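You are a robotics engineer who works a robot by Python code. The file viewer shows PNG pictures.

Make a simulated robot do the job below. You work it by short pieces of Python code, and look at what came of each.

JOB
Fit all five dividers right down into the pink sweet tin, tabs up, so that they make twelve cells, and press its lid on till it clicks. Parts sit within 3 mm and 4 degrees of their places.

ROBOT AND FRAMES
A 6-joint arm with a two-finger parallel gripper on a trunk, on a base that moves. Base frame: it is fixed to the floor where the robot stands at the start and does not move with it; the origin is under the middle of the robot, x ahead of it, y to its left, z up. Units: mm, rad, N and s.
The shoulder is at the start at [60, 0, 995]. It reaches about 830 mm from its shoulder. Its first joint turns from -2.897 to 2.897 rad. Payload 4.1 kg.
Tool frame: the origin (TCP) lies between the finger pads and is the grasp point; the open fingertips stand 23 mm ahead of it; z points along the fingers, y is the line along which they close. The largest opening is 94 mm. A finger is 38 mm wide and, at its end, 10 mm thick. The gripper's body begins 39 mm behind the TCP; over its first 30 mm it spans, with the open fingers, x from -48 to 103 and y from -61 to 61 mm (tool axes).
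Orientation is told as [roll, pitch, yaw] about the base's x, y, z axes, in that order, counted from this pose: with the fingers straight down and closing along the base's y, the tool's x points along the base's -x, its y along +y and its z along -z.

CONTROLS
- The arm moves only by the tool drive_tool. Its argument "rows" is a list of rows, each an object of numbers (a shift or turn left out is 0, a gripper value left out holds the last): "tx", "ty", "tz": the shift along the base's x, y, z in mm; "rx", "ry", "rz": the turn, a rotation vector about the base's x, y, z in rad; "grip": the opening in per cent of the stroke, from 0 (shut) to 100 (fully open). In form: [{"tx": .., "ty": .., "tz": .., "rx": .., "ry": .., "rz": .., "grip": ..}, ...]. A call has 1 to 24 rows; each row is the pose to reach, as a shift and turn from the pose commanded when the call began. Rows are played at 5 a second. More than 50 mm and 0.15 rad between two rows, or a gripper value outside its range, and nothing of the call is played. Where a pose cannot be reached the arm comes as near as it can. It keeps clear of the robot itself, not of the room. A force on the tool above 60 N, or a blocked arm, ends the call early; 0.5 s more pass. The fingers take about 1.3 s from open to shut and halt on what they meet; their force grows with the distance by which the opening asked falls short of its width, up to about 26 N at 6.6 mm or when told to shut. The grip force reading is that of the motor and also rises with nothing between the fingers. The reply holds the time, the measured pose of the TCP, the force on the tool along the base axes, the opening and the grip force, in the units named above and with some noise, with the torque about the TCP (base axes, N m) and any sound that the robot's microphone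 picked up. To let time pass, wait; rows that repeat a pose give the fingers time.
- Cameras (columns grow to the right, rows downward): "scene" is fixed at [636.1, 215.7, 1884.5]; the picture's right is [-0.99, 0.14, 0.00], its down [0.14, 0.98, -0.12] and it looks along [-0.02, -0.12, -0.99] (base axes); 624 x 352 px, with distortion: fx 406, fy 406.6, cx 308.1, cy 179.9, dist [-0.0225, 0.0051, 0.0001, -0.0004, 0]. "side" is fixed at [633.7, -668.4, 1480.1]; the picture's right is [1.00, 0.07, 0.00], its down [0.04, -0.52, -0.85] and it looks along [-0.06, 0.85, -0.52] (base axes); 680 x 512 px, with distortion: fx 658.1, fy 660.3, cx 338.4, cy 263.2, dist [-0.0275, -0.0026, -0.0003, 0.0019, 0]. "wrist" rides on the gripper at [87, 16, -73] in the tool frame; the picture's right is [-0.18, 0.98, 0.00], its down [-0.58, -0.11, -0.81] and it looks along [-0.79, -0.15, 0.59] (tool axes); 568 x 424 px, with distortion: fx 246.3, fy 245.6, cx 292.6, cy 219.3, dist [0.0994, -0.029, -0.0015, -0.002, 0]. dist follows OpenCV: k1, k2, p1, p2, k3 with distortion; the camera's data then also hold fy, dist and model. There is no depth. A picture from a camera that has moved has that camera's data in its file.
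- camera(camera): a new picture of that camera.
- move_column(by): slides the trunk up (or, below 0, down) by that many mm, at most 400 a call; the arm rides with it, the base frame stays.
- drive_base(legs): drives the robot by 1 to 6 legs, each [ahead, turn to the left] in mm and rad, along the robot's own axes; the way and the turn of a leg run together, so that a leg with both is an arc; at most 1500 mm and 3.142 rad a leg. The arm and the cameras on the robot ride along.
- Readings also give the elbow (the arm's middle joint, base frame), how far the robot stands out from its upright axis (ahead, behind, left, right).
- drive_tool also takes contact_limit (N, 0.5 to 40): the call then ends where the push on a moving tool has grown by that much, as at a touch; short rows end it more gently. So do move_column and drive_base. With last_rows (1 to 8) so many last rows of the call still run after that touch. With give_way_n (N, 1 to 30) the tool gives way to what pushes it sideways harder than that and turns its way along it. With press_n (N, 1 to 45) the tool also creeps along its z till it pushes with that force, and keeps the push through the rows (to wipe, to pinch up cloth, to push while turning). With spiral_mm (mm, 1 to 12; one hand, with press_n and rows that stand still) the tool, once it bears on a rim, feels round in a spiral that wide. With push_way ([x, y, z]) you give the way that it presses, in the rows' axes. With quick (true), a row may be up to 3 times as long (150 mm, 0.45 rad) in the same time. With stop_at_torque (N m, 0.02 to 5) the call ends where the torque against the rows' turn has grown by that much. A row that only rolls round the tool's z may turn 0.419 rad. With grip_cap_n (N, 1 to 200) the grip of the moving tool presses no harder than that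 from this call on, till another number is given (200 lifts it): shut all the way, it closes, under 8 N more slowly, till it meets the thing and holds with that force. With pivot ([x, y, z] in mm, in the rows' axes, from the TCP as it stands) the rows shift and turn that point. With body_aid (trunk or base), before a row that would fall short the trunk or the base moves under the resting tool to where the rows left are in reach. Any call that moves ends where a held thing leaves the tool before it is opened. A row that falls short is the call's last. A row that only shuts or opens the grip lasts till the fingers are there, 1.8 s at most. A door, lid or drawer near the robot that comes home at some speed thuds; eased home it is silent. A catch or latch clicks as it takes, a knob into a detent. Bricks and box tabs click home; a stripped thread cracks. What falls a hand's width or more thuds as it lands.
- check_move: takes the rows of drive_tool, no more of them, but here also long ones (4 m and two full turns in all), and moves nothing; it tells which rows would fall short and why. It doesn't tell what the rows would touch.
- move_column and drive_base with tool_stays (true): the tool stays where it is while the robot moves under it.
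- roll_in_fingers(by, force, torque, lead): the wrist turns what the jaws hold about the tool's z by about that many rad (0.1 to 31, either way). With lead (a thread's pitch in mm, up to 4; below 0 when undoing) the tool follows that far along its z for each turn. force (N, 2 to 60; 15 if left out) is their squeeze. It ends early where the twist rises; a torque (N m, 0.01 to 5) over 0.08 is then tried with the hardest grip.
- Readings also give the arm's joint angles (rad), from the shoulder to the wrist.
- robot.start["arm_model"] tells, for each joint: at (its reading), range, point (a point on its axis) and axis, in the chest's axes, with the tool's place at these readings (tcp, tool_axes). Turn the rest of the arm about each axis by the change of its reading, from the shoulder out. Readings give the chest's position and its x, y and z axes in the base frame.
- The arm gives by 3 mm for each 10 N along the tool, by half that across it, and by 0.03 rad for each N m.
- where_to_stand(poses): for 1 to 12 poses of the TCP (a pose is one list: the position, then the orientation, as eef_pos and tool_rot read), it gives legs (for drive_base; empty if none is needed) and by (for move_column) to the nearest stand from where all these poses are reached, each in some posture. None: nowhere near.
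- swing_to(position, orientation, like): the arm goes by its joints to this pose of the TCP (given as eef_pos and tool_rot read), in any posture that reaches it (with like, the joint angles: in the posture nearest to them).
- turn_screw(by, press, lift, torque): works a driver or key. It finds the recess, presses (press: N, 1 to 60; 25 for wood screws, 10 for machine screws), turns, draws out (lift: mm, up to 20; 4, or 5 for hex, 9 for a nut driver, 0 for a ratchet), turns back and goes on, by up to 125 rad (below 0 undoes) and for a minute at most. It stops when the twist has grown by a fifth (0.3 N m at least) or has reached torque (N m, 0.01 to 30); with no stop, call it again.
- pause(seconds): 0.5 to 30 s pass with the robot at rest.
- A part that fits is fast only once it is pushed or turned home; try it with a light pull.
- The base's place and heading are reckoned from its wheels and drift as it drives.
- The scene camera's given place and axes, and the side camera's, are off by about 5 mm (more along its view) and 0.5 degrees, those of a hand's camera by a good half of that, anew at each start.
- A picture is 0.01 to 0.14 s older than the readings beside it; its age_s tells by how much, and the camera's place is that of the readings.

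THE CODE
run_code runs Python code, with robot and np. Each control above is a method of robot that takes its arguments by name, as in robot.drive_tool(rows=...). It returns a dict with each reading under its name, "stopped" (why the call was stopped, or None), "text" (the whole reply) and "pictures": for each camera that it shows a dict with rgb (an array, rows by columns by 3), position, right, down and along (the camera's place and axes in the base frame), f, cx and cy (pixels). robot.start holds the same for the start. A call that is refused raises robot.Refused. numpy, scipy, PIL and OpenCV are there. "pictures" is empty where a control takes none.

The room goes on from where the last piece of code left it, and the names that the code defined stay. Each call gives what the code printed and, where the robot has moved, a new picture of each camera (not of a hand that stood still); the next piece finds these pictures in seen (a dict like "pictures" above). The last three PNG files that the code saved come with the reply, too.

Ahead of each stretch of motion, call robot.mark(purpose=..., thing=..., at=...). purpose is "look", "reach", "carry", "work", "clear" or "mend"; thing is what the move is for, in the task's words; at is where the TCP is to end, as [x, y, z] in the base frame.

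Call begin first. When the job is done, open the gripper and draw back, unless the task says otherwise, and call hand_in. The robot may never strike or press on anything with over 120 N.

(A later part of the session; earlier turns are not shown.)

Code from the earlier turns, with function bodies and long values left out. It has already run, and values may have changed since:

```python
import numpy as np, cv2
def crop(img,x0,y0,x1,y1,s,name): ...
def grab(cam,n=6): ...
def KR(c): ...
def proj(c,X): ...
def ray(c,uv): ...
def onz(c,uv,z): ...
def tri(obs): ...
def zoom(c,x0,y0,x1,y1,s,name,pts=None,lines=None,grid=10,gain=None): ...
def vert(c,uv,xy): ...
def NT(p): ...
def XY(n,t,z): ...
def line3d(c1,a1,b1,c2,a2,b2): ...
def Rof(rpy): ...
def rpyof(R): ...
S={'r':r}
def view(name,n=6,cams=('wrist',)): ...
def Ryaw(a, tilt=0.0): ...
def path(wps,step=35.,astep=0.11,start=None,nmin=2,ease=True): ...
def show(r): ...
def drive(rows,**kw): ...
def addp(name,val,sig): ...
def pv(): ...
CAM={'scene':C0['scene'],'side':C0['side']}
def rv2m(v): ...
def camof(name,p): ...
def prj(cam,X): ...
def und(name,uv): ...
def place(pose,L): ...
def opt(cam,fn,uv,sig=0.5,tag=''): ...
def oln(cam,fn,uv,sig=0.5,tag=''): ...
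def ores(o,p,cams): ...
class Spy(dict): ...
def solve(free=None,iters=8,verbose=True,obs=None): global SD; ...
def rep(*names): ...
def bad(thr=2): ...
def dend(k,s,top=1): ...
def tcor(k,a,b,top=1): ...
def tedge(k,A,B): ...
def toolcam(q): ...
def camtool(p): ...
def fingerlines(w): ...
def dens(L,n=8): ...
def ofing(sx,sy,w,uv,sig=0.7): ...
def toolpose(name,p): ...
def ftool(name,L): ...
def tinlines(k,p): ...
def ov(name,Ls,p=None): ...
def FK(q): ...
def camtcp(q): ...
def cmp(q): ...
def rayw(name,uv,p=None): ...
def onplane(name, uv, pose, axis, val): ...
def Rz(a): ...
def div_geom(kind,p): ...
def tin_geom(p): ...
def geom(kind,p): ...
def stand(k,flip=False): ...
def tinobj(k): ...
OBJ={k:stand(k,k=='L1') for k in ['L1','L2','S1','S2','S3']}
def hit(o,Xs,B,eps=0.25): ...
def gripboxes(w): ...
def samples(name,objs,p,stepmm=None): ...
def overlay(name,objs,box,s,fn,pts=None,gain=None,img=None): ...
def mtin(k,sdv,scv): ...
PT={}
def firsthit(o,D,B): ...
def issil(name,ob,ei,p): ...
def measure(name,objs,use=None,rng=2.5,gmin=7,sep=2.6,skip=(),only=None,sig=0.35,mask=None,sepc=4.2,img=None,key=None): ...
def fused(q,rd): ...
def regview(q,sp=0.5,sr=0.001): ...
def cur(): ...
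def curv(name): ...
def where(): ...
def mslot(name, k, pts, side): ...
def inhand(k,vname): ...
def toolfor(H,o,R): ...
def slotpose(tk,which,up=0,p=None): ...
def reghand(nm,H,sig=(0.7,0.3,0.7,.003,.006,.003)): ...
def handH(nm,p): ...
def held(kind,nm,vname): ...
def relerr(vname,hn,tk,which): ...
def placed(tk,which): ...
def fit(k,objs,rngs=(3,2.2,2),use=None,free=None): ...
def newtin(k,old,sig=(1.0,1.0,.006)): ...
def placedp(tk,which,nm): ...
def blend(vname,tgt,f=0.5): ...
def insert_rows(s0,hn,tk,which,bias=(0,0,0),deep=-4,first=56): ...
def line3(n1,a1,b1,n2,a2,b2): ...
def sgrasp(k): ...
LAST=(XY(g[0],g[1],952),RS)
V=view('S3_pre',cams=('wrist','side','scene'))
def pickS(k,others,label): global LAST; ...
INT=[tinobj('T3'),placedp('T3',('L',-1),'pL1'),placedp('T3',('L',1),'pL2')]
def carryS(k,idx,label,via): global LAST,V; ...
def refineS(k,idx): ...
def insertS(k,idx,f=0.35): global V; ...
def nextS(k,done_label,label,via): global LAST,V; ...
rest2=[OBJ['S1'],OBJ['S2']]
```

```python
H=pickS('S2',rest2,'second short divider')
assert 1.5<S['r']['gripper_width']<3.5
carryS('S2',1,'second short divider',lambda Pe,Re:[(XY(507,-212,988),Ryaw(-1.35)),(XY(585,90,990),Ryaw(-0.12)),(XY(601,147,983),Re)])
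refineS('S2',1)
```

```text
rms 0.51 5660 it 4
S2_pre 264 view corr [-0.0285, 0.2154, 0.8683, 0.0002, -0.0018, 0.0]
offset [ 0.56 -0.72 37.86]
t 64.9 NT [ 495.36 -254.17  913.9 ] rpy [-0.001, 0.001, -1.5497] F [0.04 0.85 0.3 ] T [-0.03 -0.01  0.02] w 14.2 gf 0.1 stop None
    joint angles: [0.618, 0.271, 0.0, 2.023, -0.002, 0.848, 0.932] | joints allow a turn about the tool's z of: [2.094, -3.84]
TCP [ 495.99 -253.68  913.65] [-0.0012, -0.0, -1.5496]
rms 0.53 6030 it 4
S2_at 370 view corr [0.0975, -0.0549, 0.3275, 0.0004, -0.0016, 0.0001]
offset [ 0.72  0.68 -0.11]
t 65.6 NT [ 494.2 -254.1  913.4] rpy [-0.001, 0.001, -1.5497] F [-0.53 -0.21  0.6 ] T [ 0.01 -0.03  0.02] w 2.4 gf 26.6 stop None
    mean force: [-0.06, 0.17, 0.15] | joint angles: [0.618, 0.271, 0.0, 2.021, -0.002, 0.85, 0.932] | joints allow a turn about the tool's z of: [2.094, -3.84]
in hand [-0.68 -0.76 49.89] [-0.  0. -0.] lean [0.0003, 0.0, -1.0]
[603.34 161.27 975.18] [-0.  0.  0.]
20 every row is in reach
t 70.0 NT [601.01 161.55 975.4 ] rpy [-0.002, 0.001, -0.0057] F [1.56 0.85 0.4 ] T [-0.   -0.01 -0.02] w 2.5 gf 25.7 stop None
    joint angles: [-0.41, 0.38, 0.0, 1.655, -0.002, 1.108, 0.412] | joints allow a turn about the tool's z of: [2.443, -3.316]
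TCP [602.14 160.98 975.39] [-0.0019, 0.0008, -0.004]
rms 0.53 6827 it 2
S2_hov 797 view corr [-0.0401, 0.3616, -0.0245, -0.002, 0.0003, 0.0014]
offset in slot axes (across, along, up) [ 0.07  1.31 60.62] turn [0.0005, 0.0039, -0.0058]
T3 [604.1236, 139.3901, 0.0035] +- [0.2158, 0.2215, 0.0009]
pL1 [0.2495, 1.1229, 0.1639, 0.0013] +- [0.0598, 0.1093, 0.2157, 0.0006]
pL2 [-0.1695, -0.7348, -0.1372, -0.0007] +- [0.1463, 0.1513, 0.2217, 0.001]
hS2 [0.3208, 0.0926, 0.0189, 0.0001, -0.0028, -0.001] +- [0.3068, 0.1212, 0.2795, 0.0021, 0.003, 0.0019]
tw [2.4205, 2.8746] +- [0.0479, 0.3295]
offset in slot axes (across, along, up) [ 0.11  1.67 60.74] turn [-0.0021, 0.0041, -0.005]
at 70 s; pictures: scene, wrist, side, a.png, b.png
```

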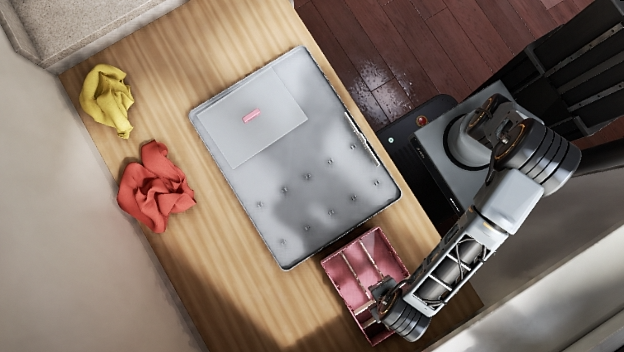

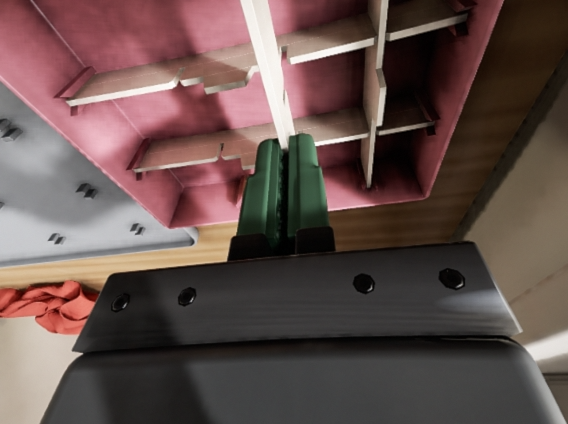

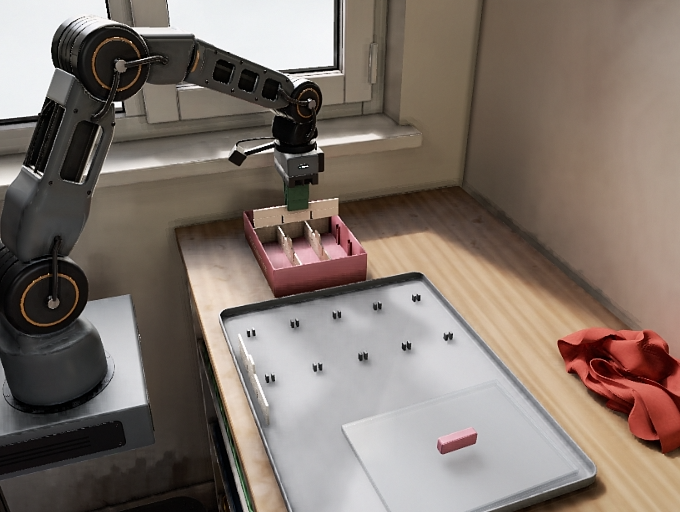

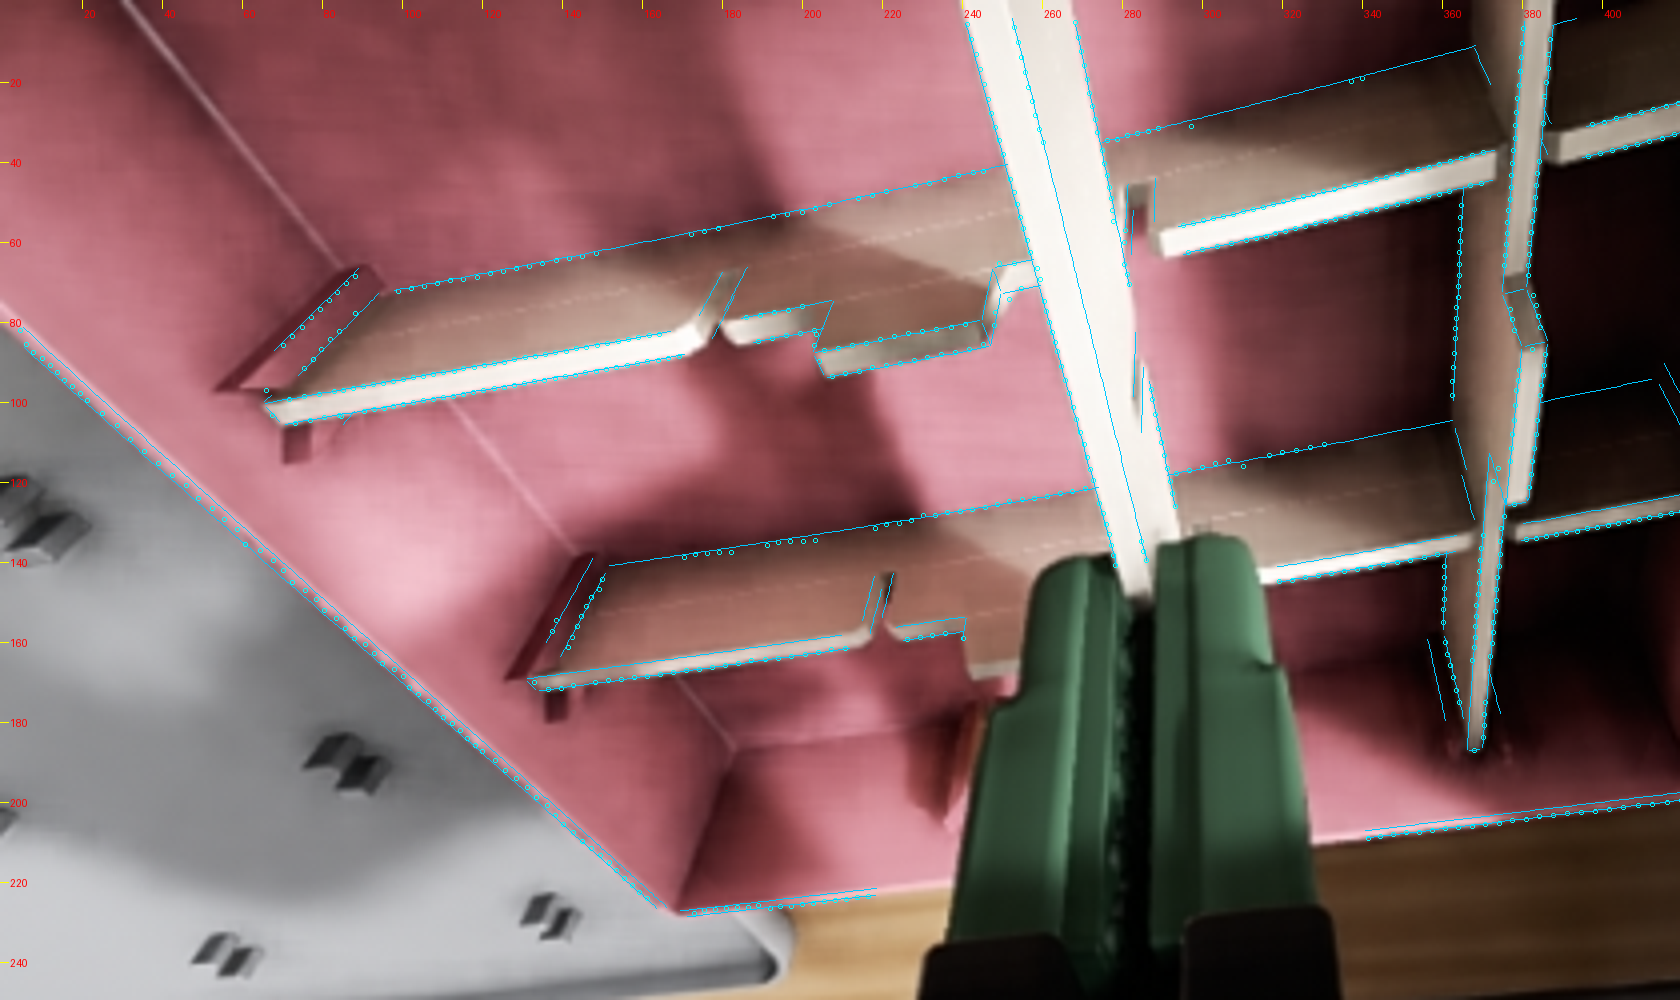

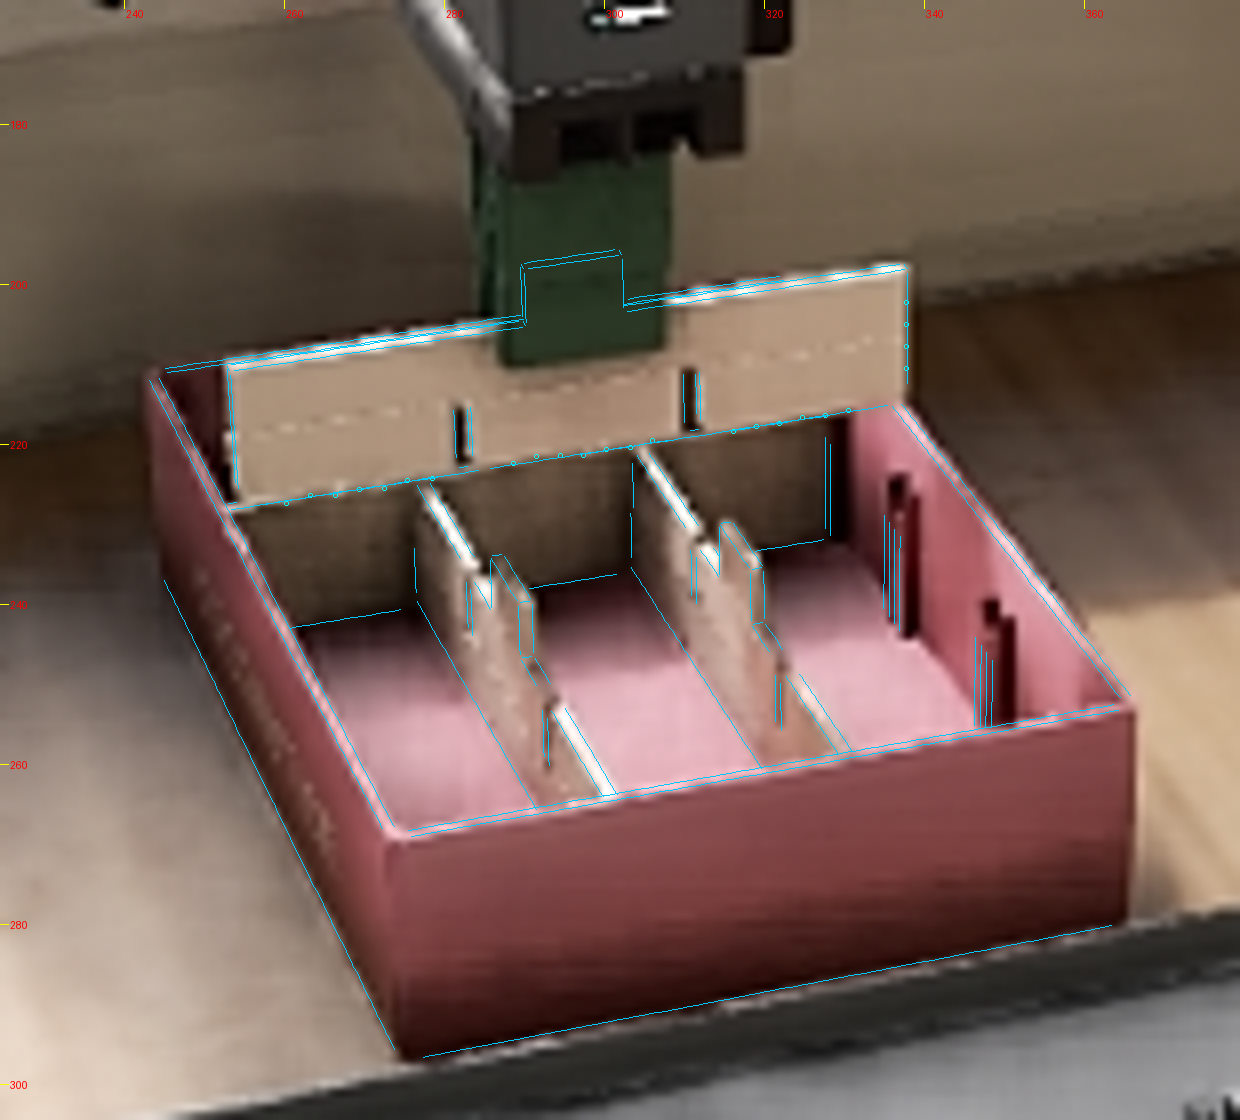

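```python
insertS('S2',1,f=0.5)
```

```text
{'tx': 1.1575, 'ty': 0.1947, 'tz': -4.6325, 'rx': 0.0009, 'ry': 0.0031, 'rz': 0.0019} [603.84 161.02 910.65]
t 73.3 NT [603.17 162.25 913.3 ] rpy [-0.002, 0.0, -0.0037] F [-0.17 -0.14  1.2 ] T [ 0.01 -0.04  0.03] w 2.5 gf 26.5 stop stopped in row 13: the force on the tool changed by as much as was asked; the commanded pose now lies on the row's line, as far along as the tool got
    joint angles: [-0.41, 0.466, 0.0, 1.724, -0.002, 0.951, 0.41] | joints allow a turn about the tool's z of: [2.618, -3.316] | stopped in row 13: the force on the tool changed by as much as was asked; the commanded pose now lies on the row's line, as far along as the tool got
TCP [603.62 161.6  914.06] [-0.0016, -0.0005, -0.0023]
offset in slot axes (across, along, up) [ 0.5   0.05 -0.6 ] turn [-0.0035, 0.0016, -0.0048]
at 73 s; pictures: scene, wrist, side, a.png, b.png
```

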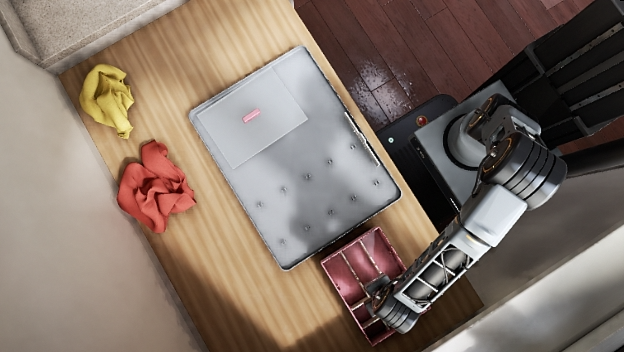

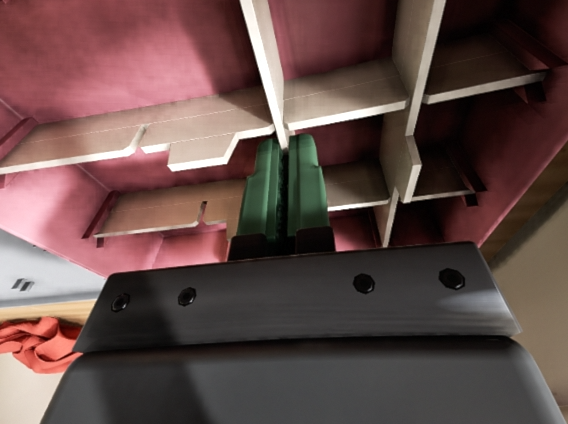

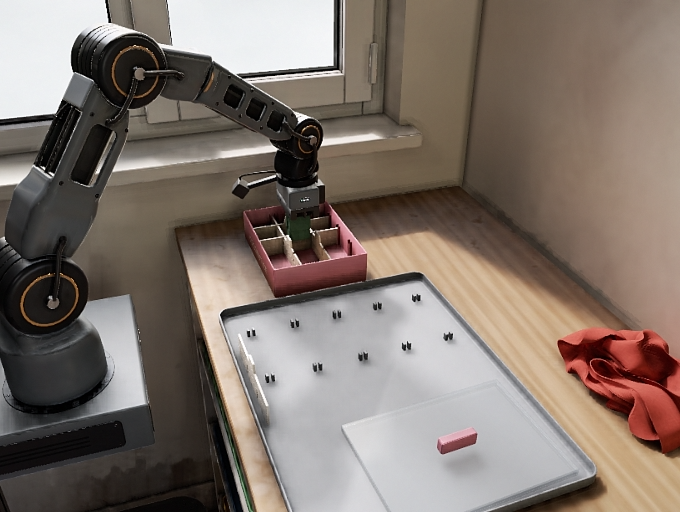

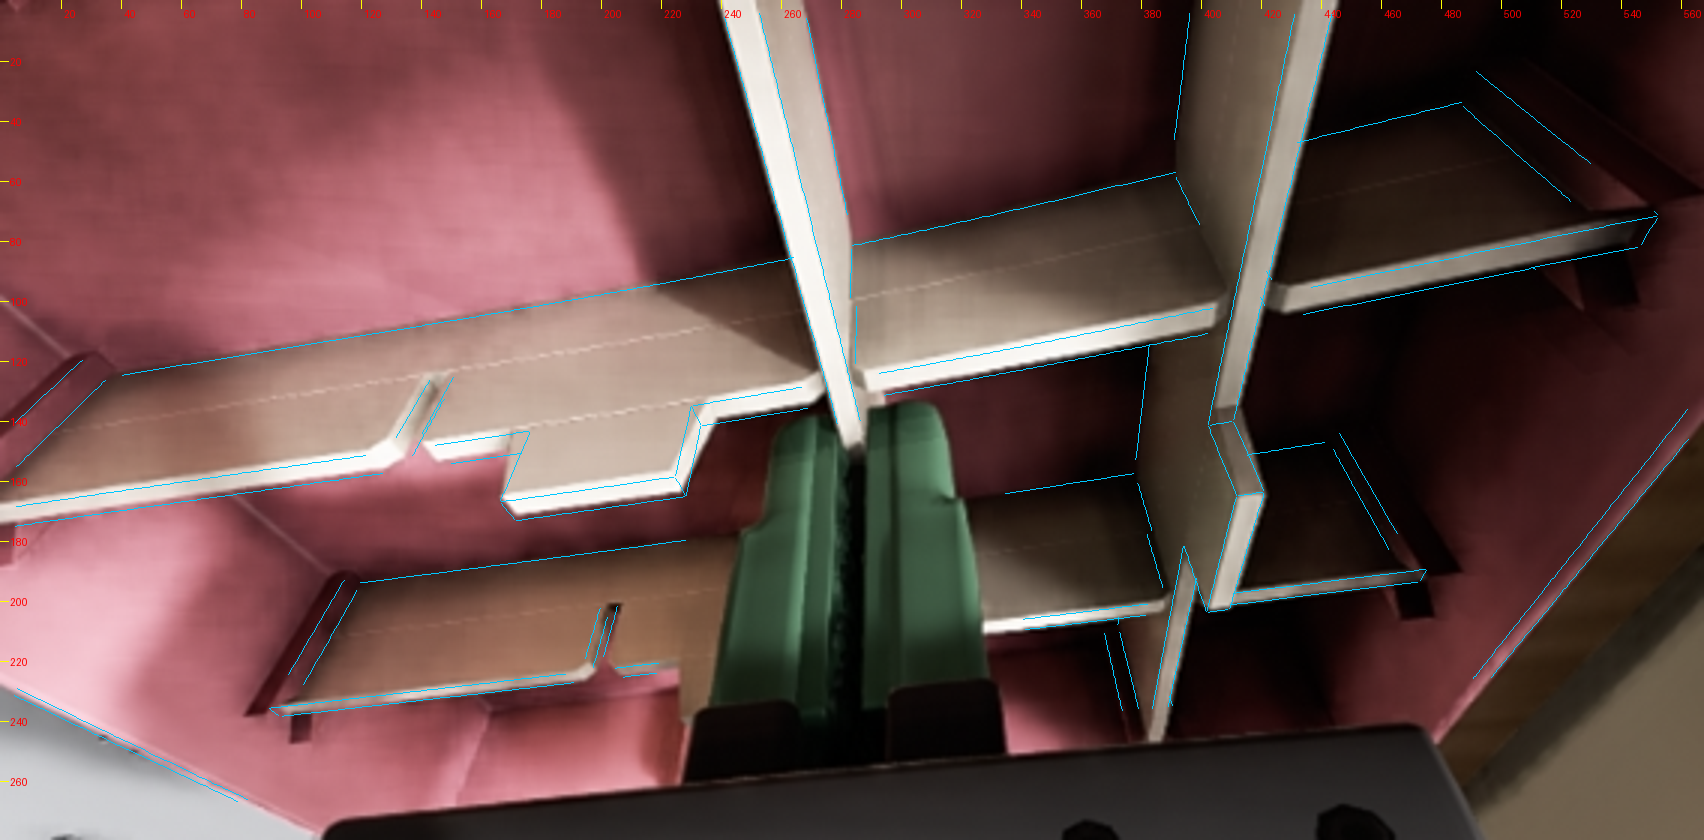

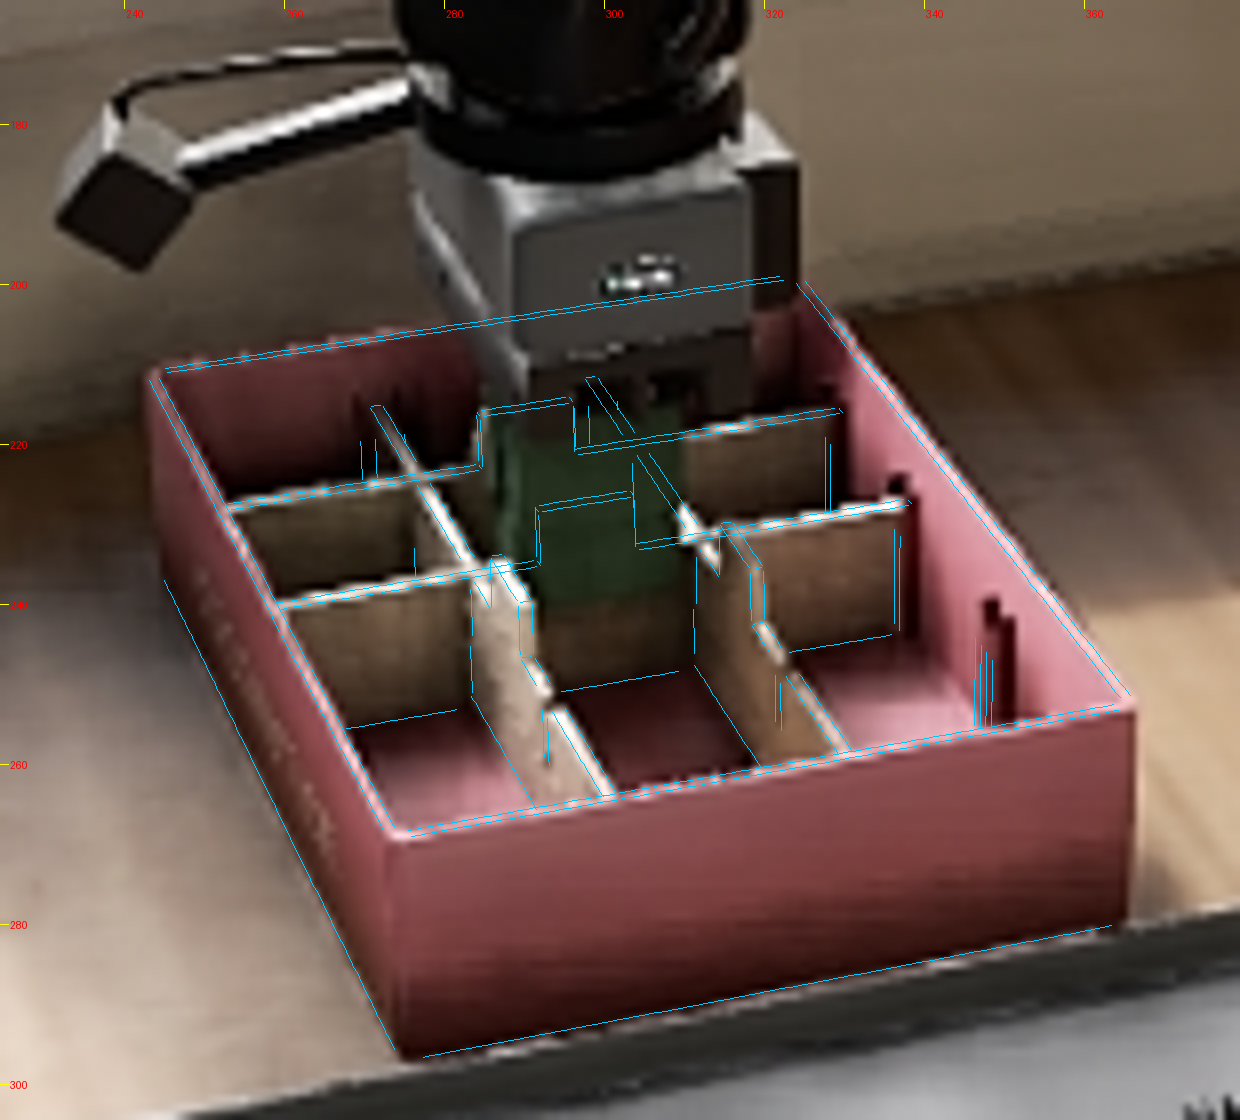

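```python
nextS('S1','second short divider','third short divider',lambda g,RS,Rc:[(XY(585,115,980),Rc),(XY(452,-143,980),RS)])
addp('pS2',[0]*4,[.3,.6,.3,.003]); INT.append(placedp('T3',('S',1,np.pi/2),'pS2'))
overlay('S1_pre',[OBJ['S1']],(0,0,568,280),3,'a.png')
overlay('side',INT,(225,175,380,305),8,'b.png',img=V['side'])
```

```text
t 73.8 NT [603.21 162.34 913.2 ] rpy [-0.002, 0.0, -0.0037] F [ 0.05 -0.13 -0.4 ] T [0.02 0.   0.01] w 14.4 gf 0.1 stop None
    mean force: [-0.05, -0.19, 0.3] | joint angles: [-0.41, 0.468, 0.0, 1.724, -0.002, 0.951, 0.412] | joints allow a turn about the tool's z of: [2.618, -3.316]
18 every row is in reach
t 77.8 NT [ 436.41 -178.69  951.8 ] rpy [0.006, 0.005, -1.5577] F [ 0.34  0.29 -0.9 ] T [-0.   -0.03  0.01] w 14.4 gf 0.1 stop None
    joint angles: [0.534, -0.056, 0.0, 2.292, 0.01, 0.904, 1.012] | joints allow a turn about the tool's z of: [1.92, -4.014]
TCP [ 438.2  -179.48  952.35] [0.0051, 0.0052, -1.5557]
at 78 s; pictures: scene, wrist, side, a.png, b.png
```

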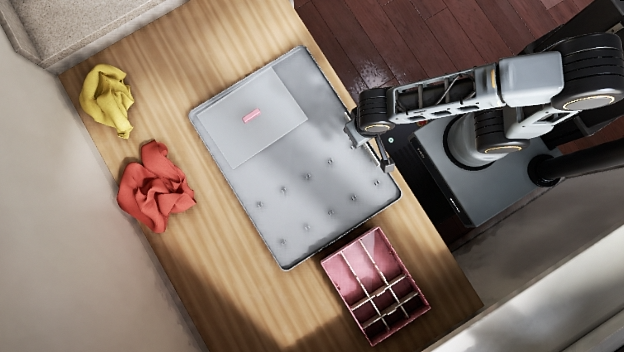

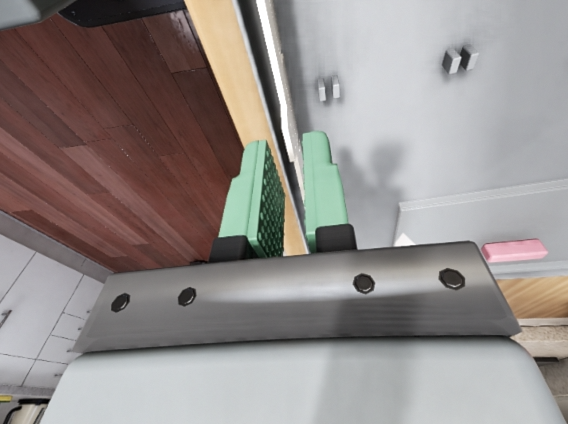

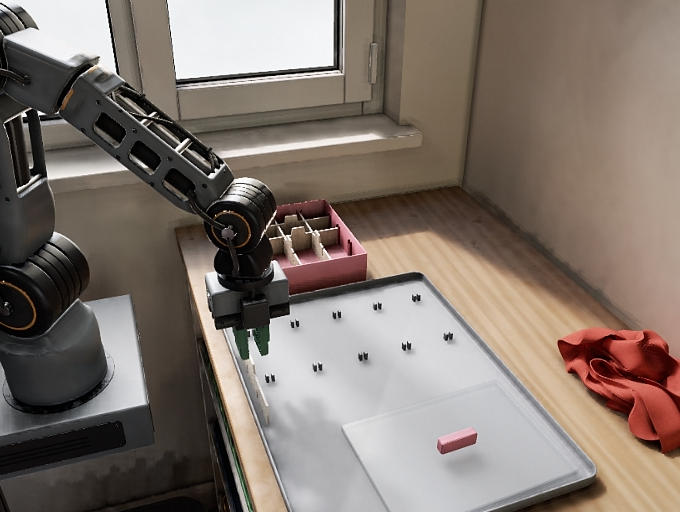

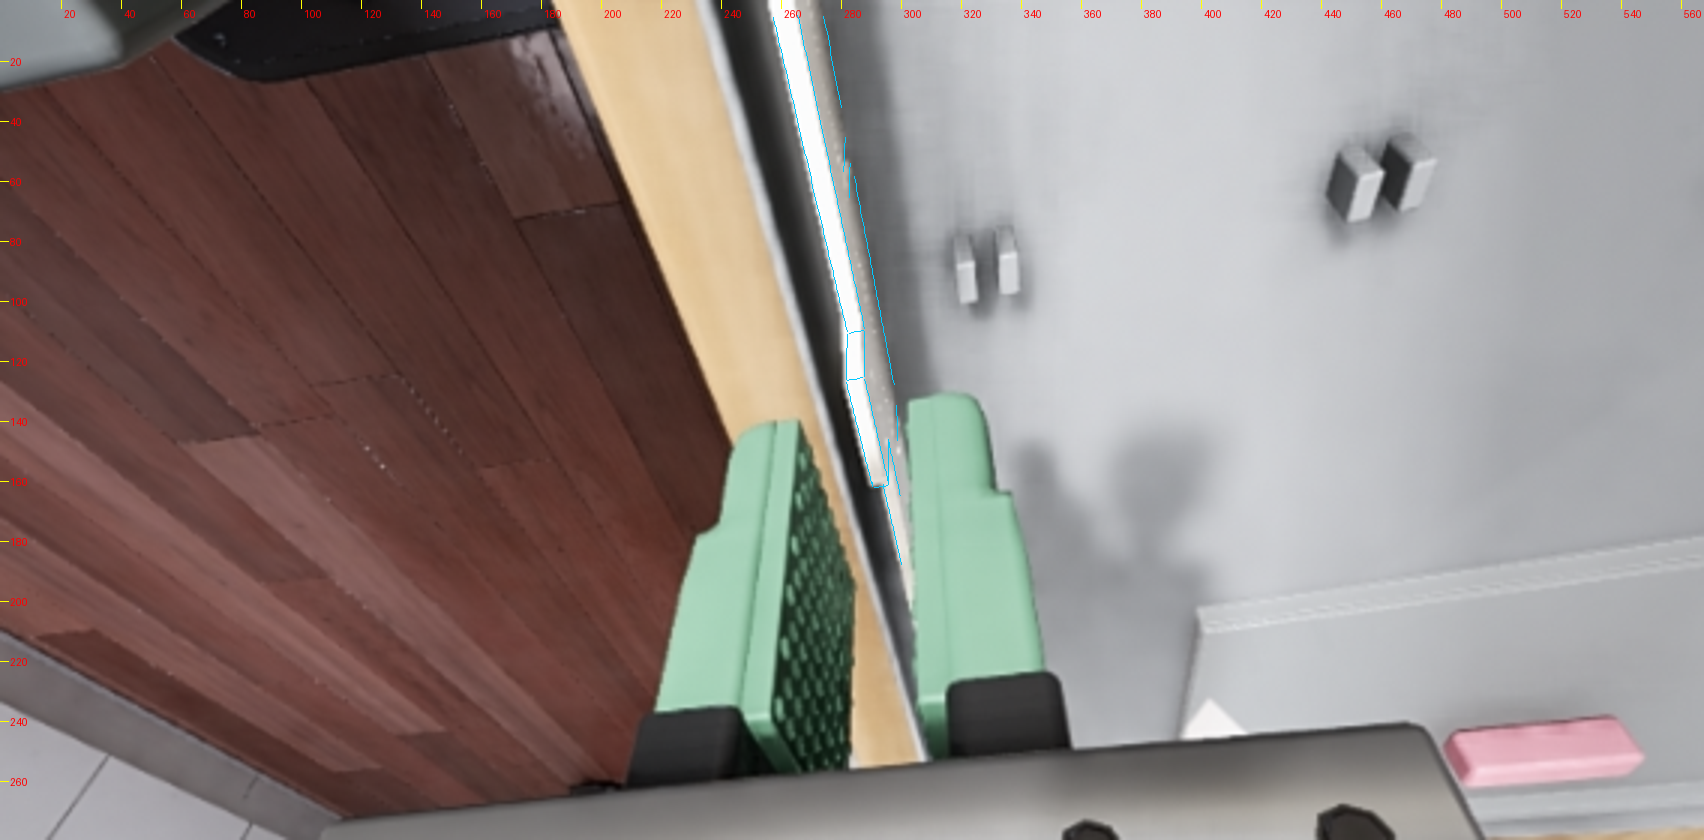

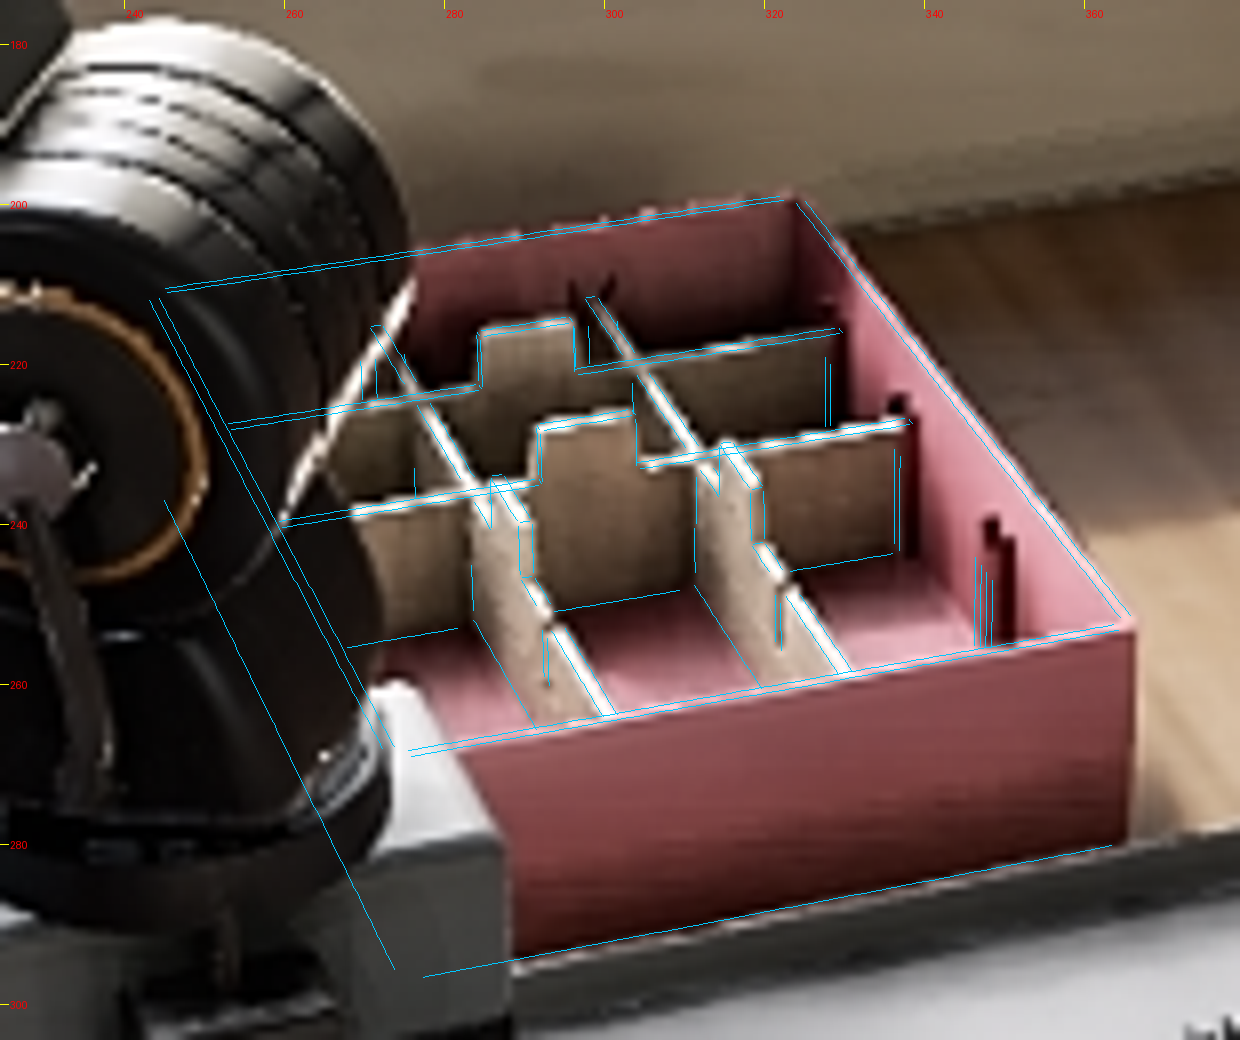

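```python
LAST=(LAST[0],LAST[1])
H=pickS('S1',[OBJ['S1']],'third short divider')
assert 1.5<S['r']['gripper_width']<3.5
carryS('S1',0,'third short divider',lambda Pe,Re:[(XY(455,-143,988),Ryaw(-1.35)),(XY(570,45,990),Ryaw(-0.15)),(XY(598,89,983),Re)])
refineS('S1',0)
```

```text
rms 0.53 6989 it 1
S1_pre 138 view corr [0.1595, -0.0385, 0.4684, -0.0, -0.0026, 0.0007]
offset [ 1.73 -0.75 38.68]
t 79.1 NT [ 435.45 -178.39  914.5 ] rpy [0.0, 0.0, -1.5527] F [-0.03 -1.08  0.2 ] T [ 0.    0.03 -0.02] w 14.4 gf 0.0 stop None
    joint angles: [0.532, 0.021, 0.0, 2.344, 0.0, 0.777, 1.019] | joints allow a turn about the tool's z of: [1.92, -4.014]
TCP [ 436.48 -179.06  914.32] [-0.0003, -0.0005, -1.5529]
rms 0.54 7170 it 3
S1_at 181 view corr [0.2849, 0.7165, 0.2572, 0.0001, -0.0022, 0.0003]
offset [0.15 0.55 0.49]
t 79.8 NT [ 435.36 -178.35  914.4 ] rpy [0.0, 0.0, -1.5527] F [ 1.09 -1.01 -0.1 ] T [-0.01 -0.03  0.01] w 2.7 gf 25.9 stop None
    mean force: [0.09, 0.13, 0.0] | joint angles: [0.532, 0.023, 0.0, 2.344, 0.0, 0.775, 1.019] | joints allow a turn about the tool's z of: [1.92, -4.014]
in hand [-0.52 -0.26 50.49] [-0.  0. -0.] lean [-0.0005, 0.0, -1.0]
[603.62  99.28 976.19] [ 0. -0.  0.]
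17 every row is in reach
t 83.6 NT [603.73  99.08 976.8 ] rpy [0.003, 0.001, 0.0033] F [ 0.16 -0.39 -0.8 ] T [0.01 0.02 0.01] w 2.5 gf 25.9 stop None
    joint angles: [-0.279, 0.319, 0.0, 1.744, 0.002, 1.08, 0.272] | joints allow a turn about the tool's z of: [2.618, -3.142]
TCP [603.4   98.54 976.39] [0.0018, 0.001, 0.0035]
rms 0.55 8068 it 5
S1_hov 898 view corr [0.6166, -0.1702, -0.425, -0.001, 0.0019, 0.0003]
offset in slot axes (across, along, up) [-0.99 -0.08 60.52] turn [0.0034, -0.0015, 0.0014]
T3 [604.0524, 139.5202, 0.003] +- [0.2035, 0.2051, 0.0008]
pL1 [0.1303, 0.8288, 0.0202, 0.002] +- [0.0546, 0.093, 0.1874, 0.0005]
pL2 [-0.1427, -0.9255, -0.182, 0.0001] +- [0.1374, 0.1432, 0.2076, 0.0008]
hS1 [0.3794, 0.0965, -0.4857, 0.0001, 0.0001, -0.001] +- [0.2914, 0.1172, 0.2555, 0.0021, 0.003, 0.0019]
tw [2.4137, 2.8443] +- [0.0456, 0.3095]
offset in slot axes (across, along, up) [-0.85  0.34 61.18] turn [0.0035, -0.0005, 0.0017]
at 84 s; pictures: scene, wrist, side, a.png, b.png
```

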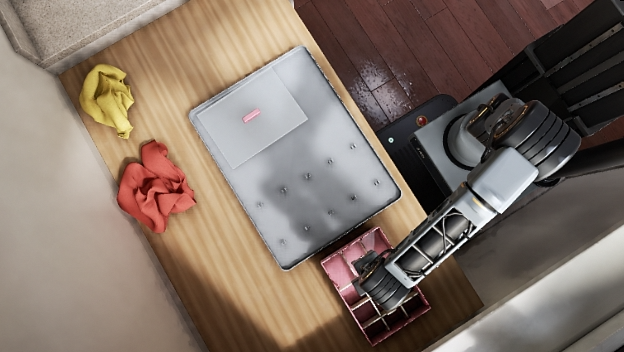

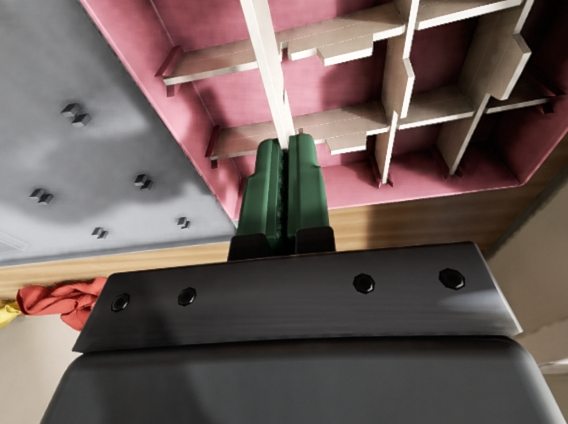

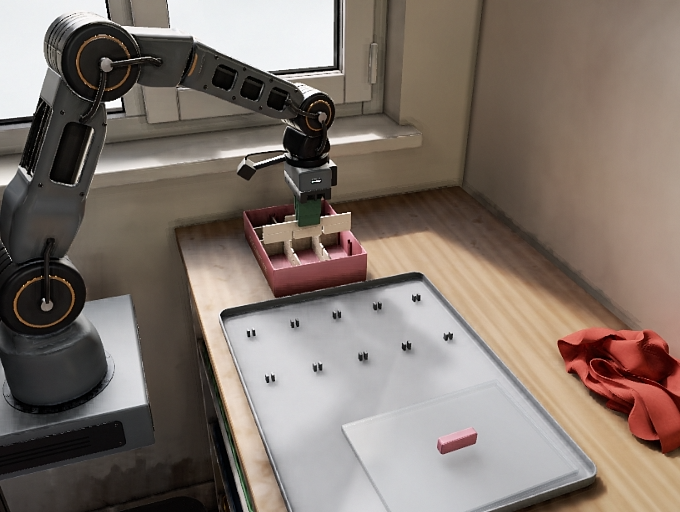

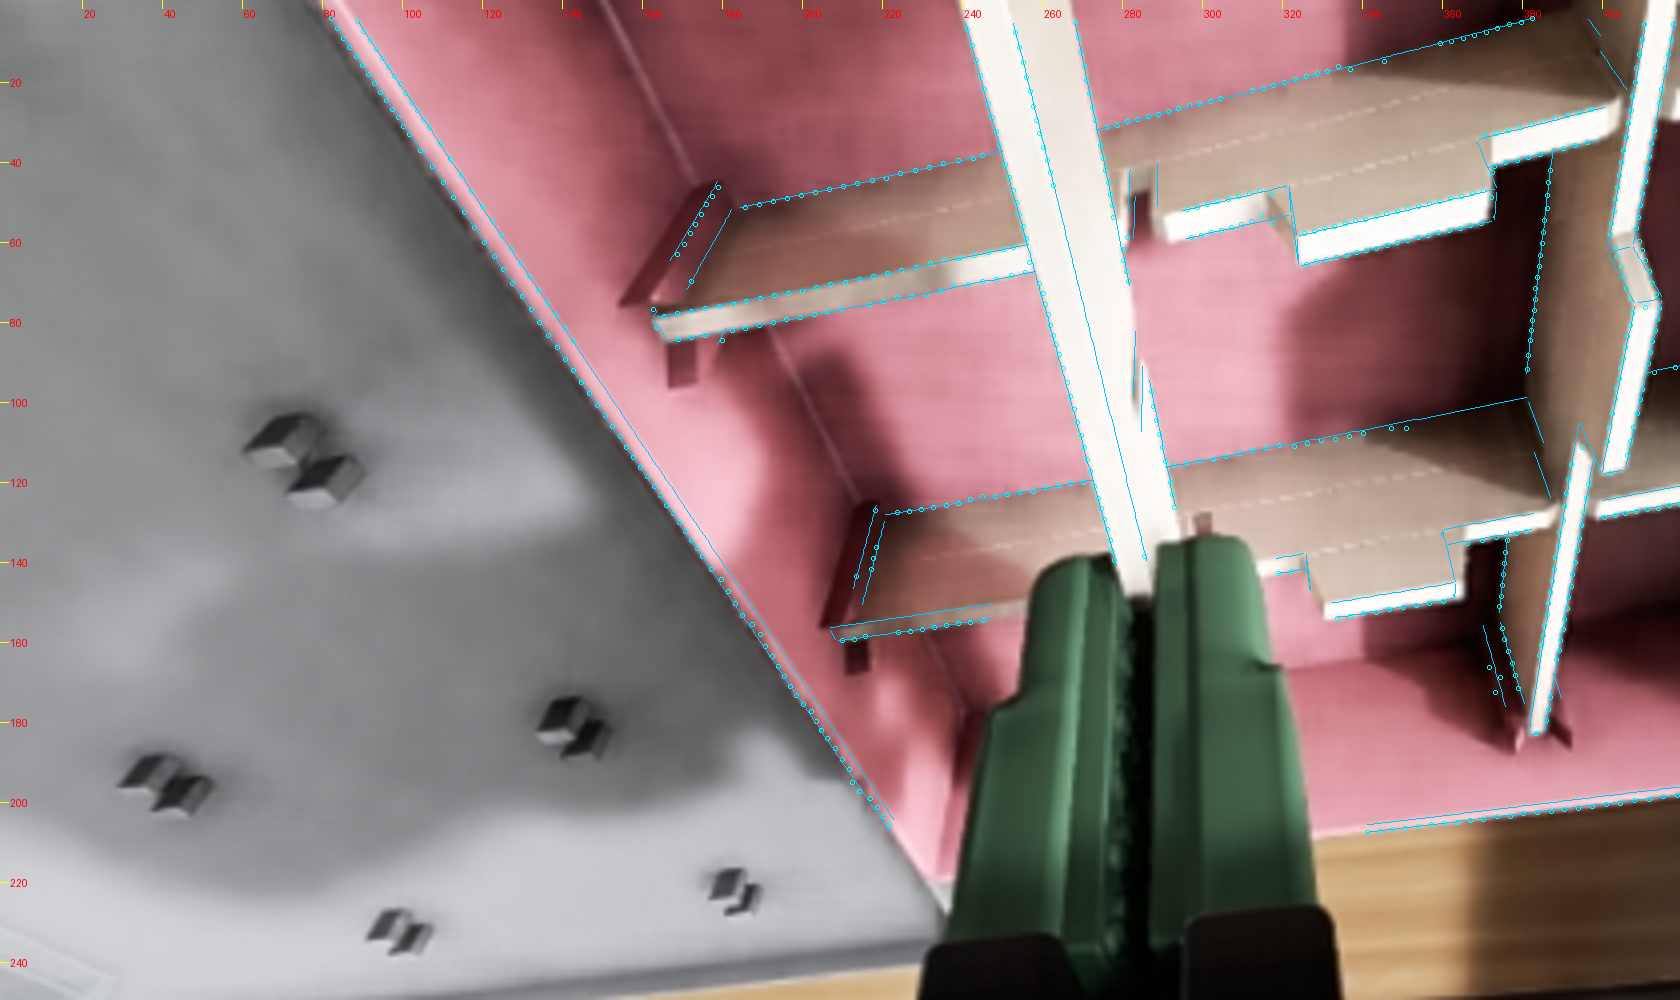

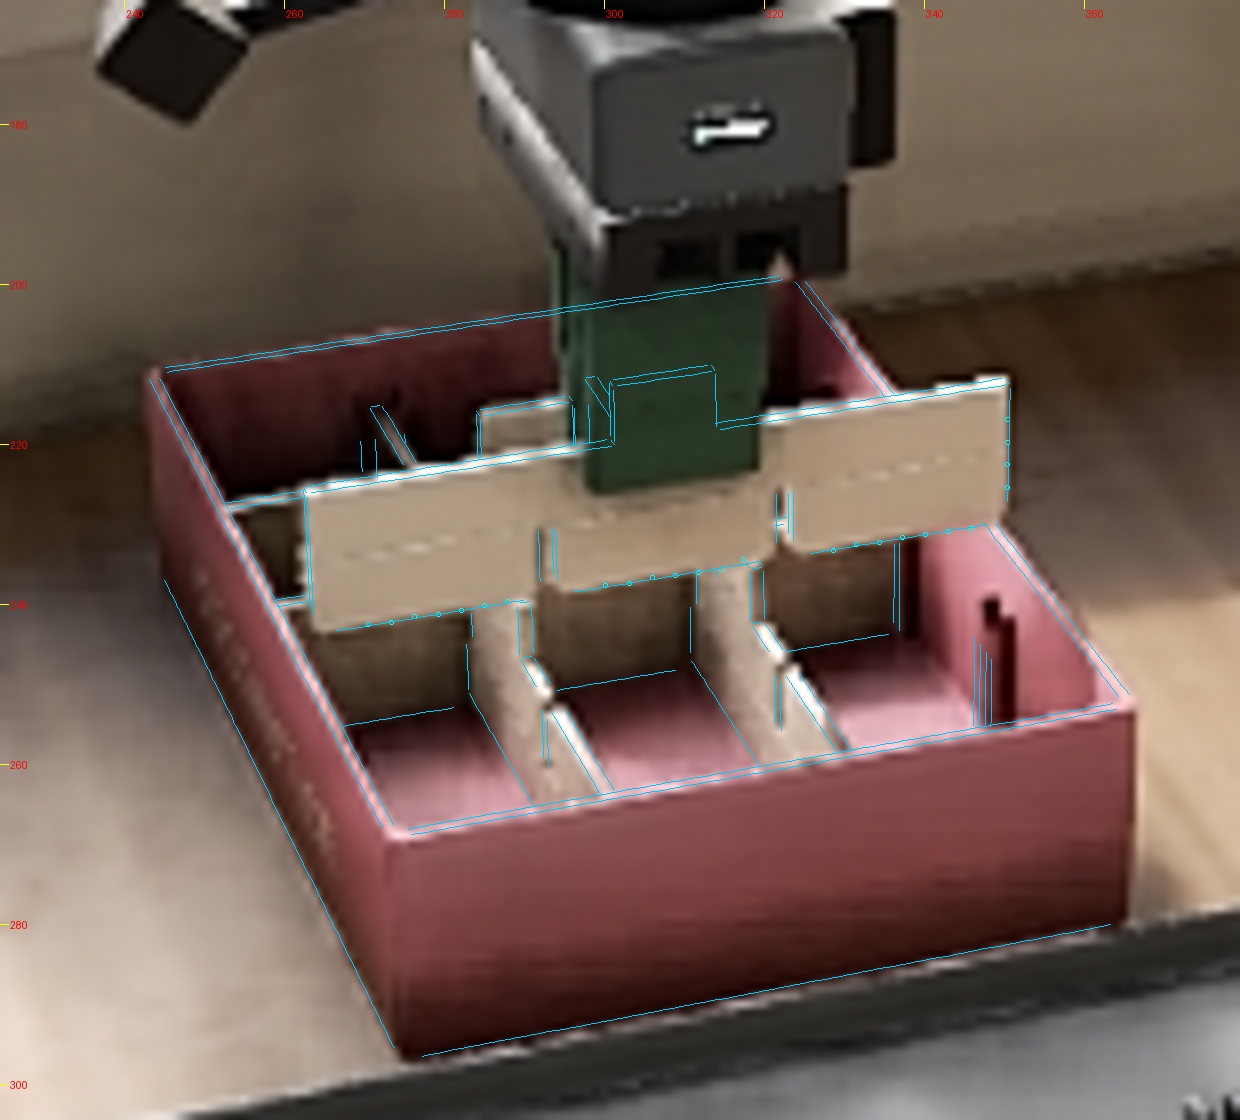

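```python
insertS('S1',0,f=0.5)
zoom(CAM['S2_pre'],325,95,568,260,6,'c.png',gain=(120,255))
```

```text
{'tx': 0.0788, 'ty': 0.4992, 'tz': -5.3367, 'rx': 0.0005, 'ry': -0.0017, 'rz': -0.0017} [604.    99.25 910.7 ]
t 87.1 NT [603.27  98.52 914.1 ] rpy [0.003, -0.001, 0.0013] F [ 0.29 -0.34  0.9 ] T [ 0.02 -0.01  0.01] w 2.5 gf 25.8 stop stopped in row 13: the force on the tool changed by as much as was asked; the commanded pose now lies on the row's line, as far along as the tool got
    joint angles: [-0.279, 0.408, 0.0, 1.817, 0.002, 0.916, 0.274] | joints allow a turn about the tool's z of: [2.618, -3.142] | stopped in row 13: the force on the tool changed by as much as was asked; the commanded pose now lies on the row's line, as far along as the tool got
TCP [603.88  98.53 914.07] [0.0022, -0.0007, 0.0018]
offset in slot axes (across, along, up) [-0.62  0.12 -0.63] turn [-0.0001, -0.0021, -0.0002]
at 87 s; pictures: scene, wrist, side, a.png, b.png, c.png
```

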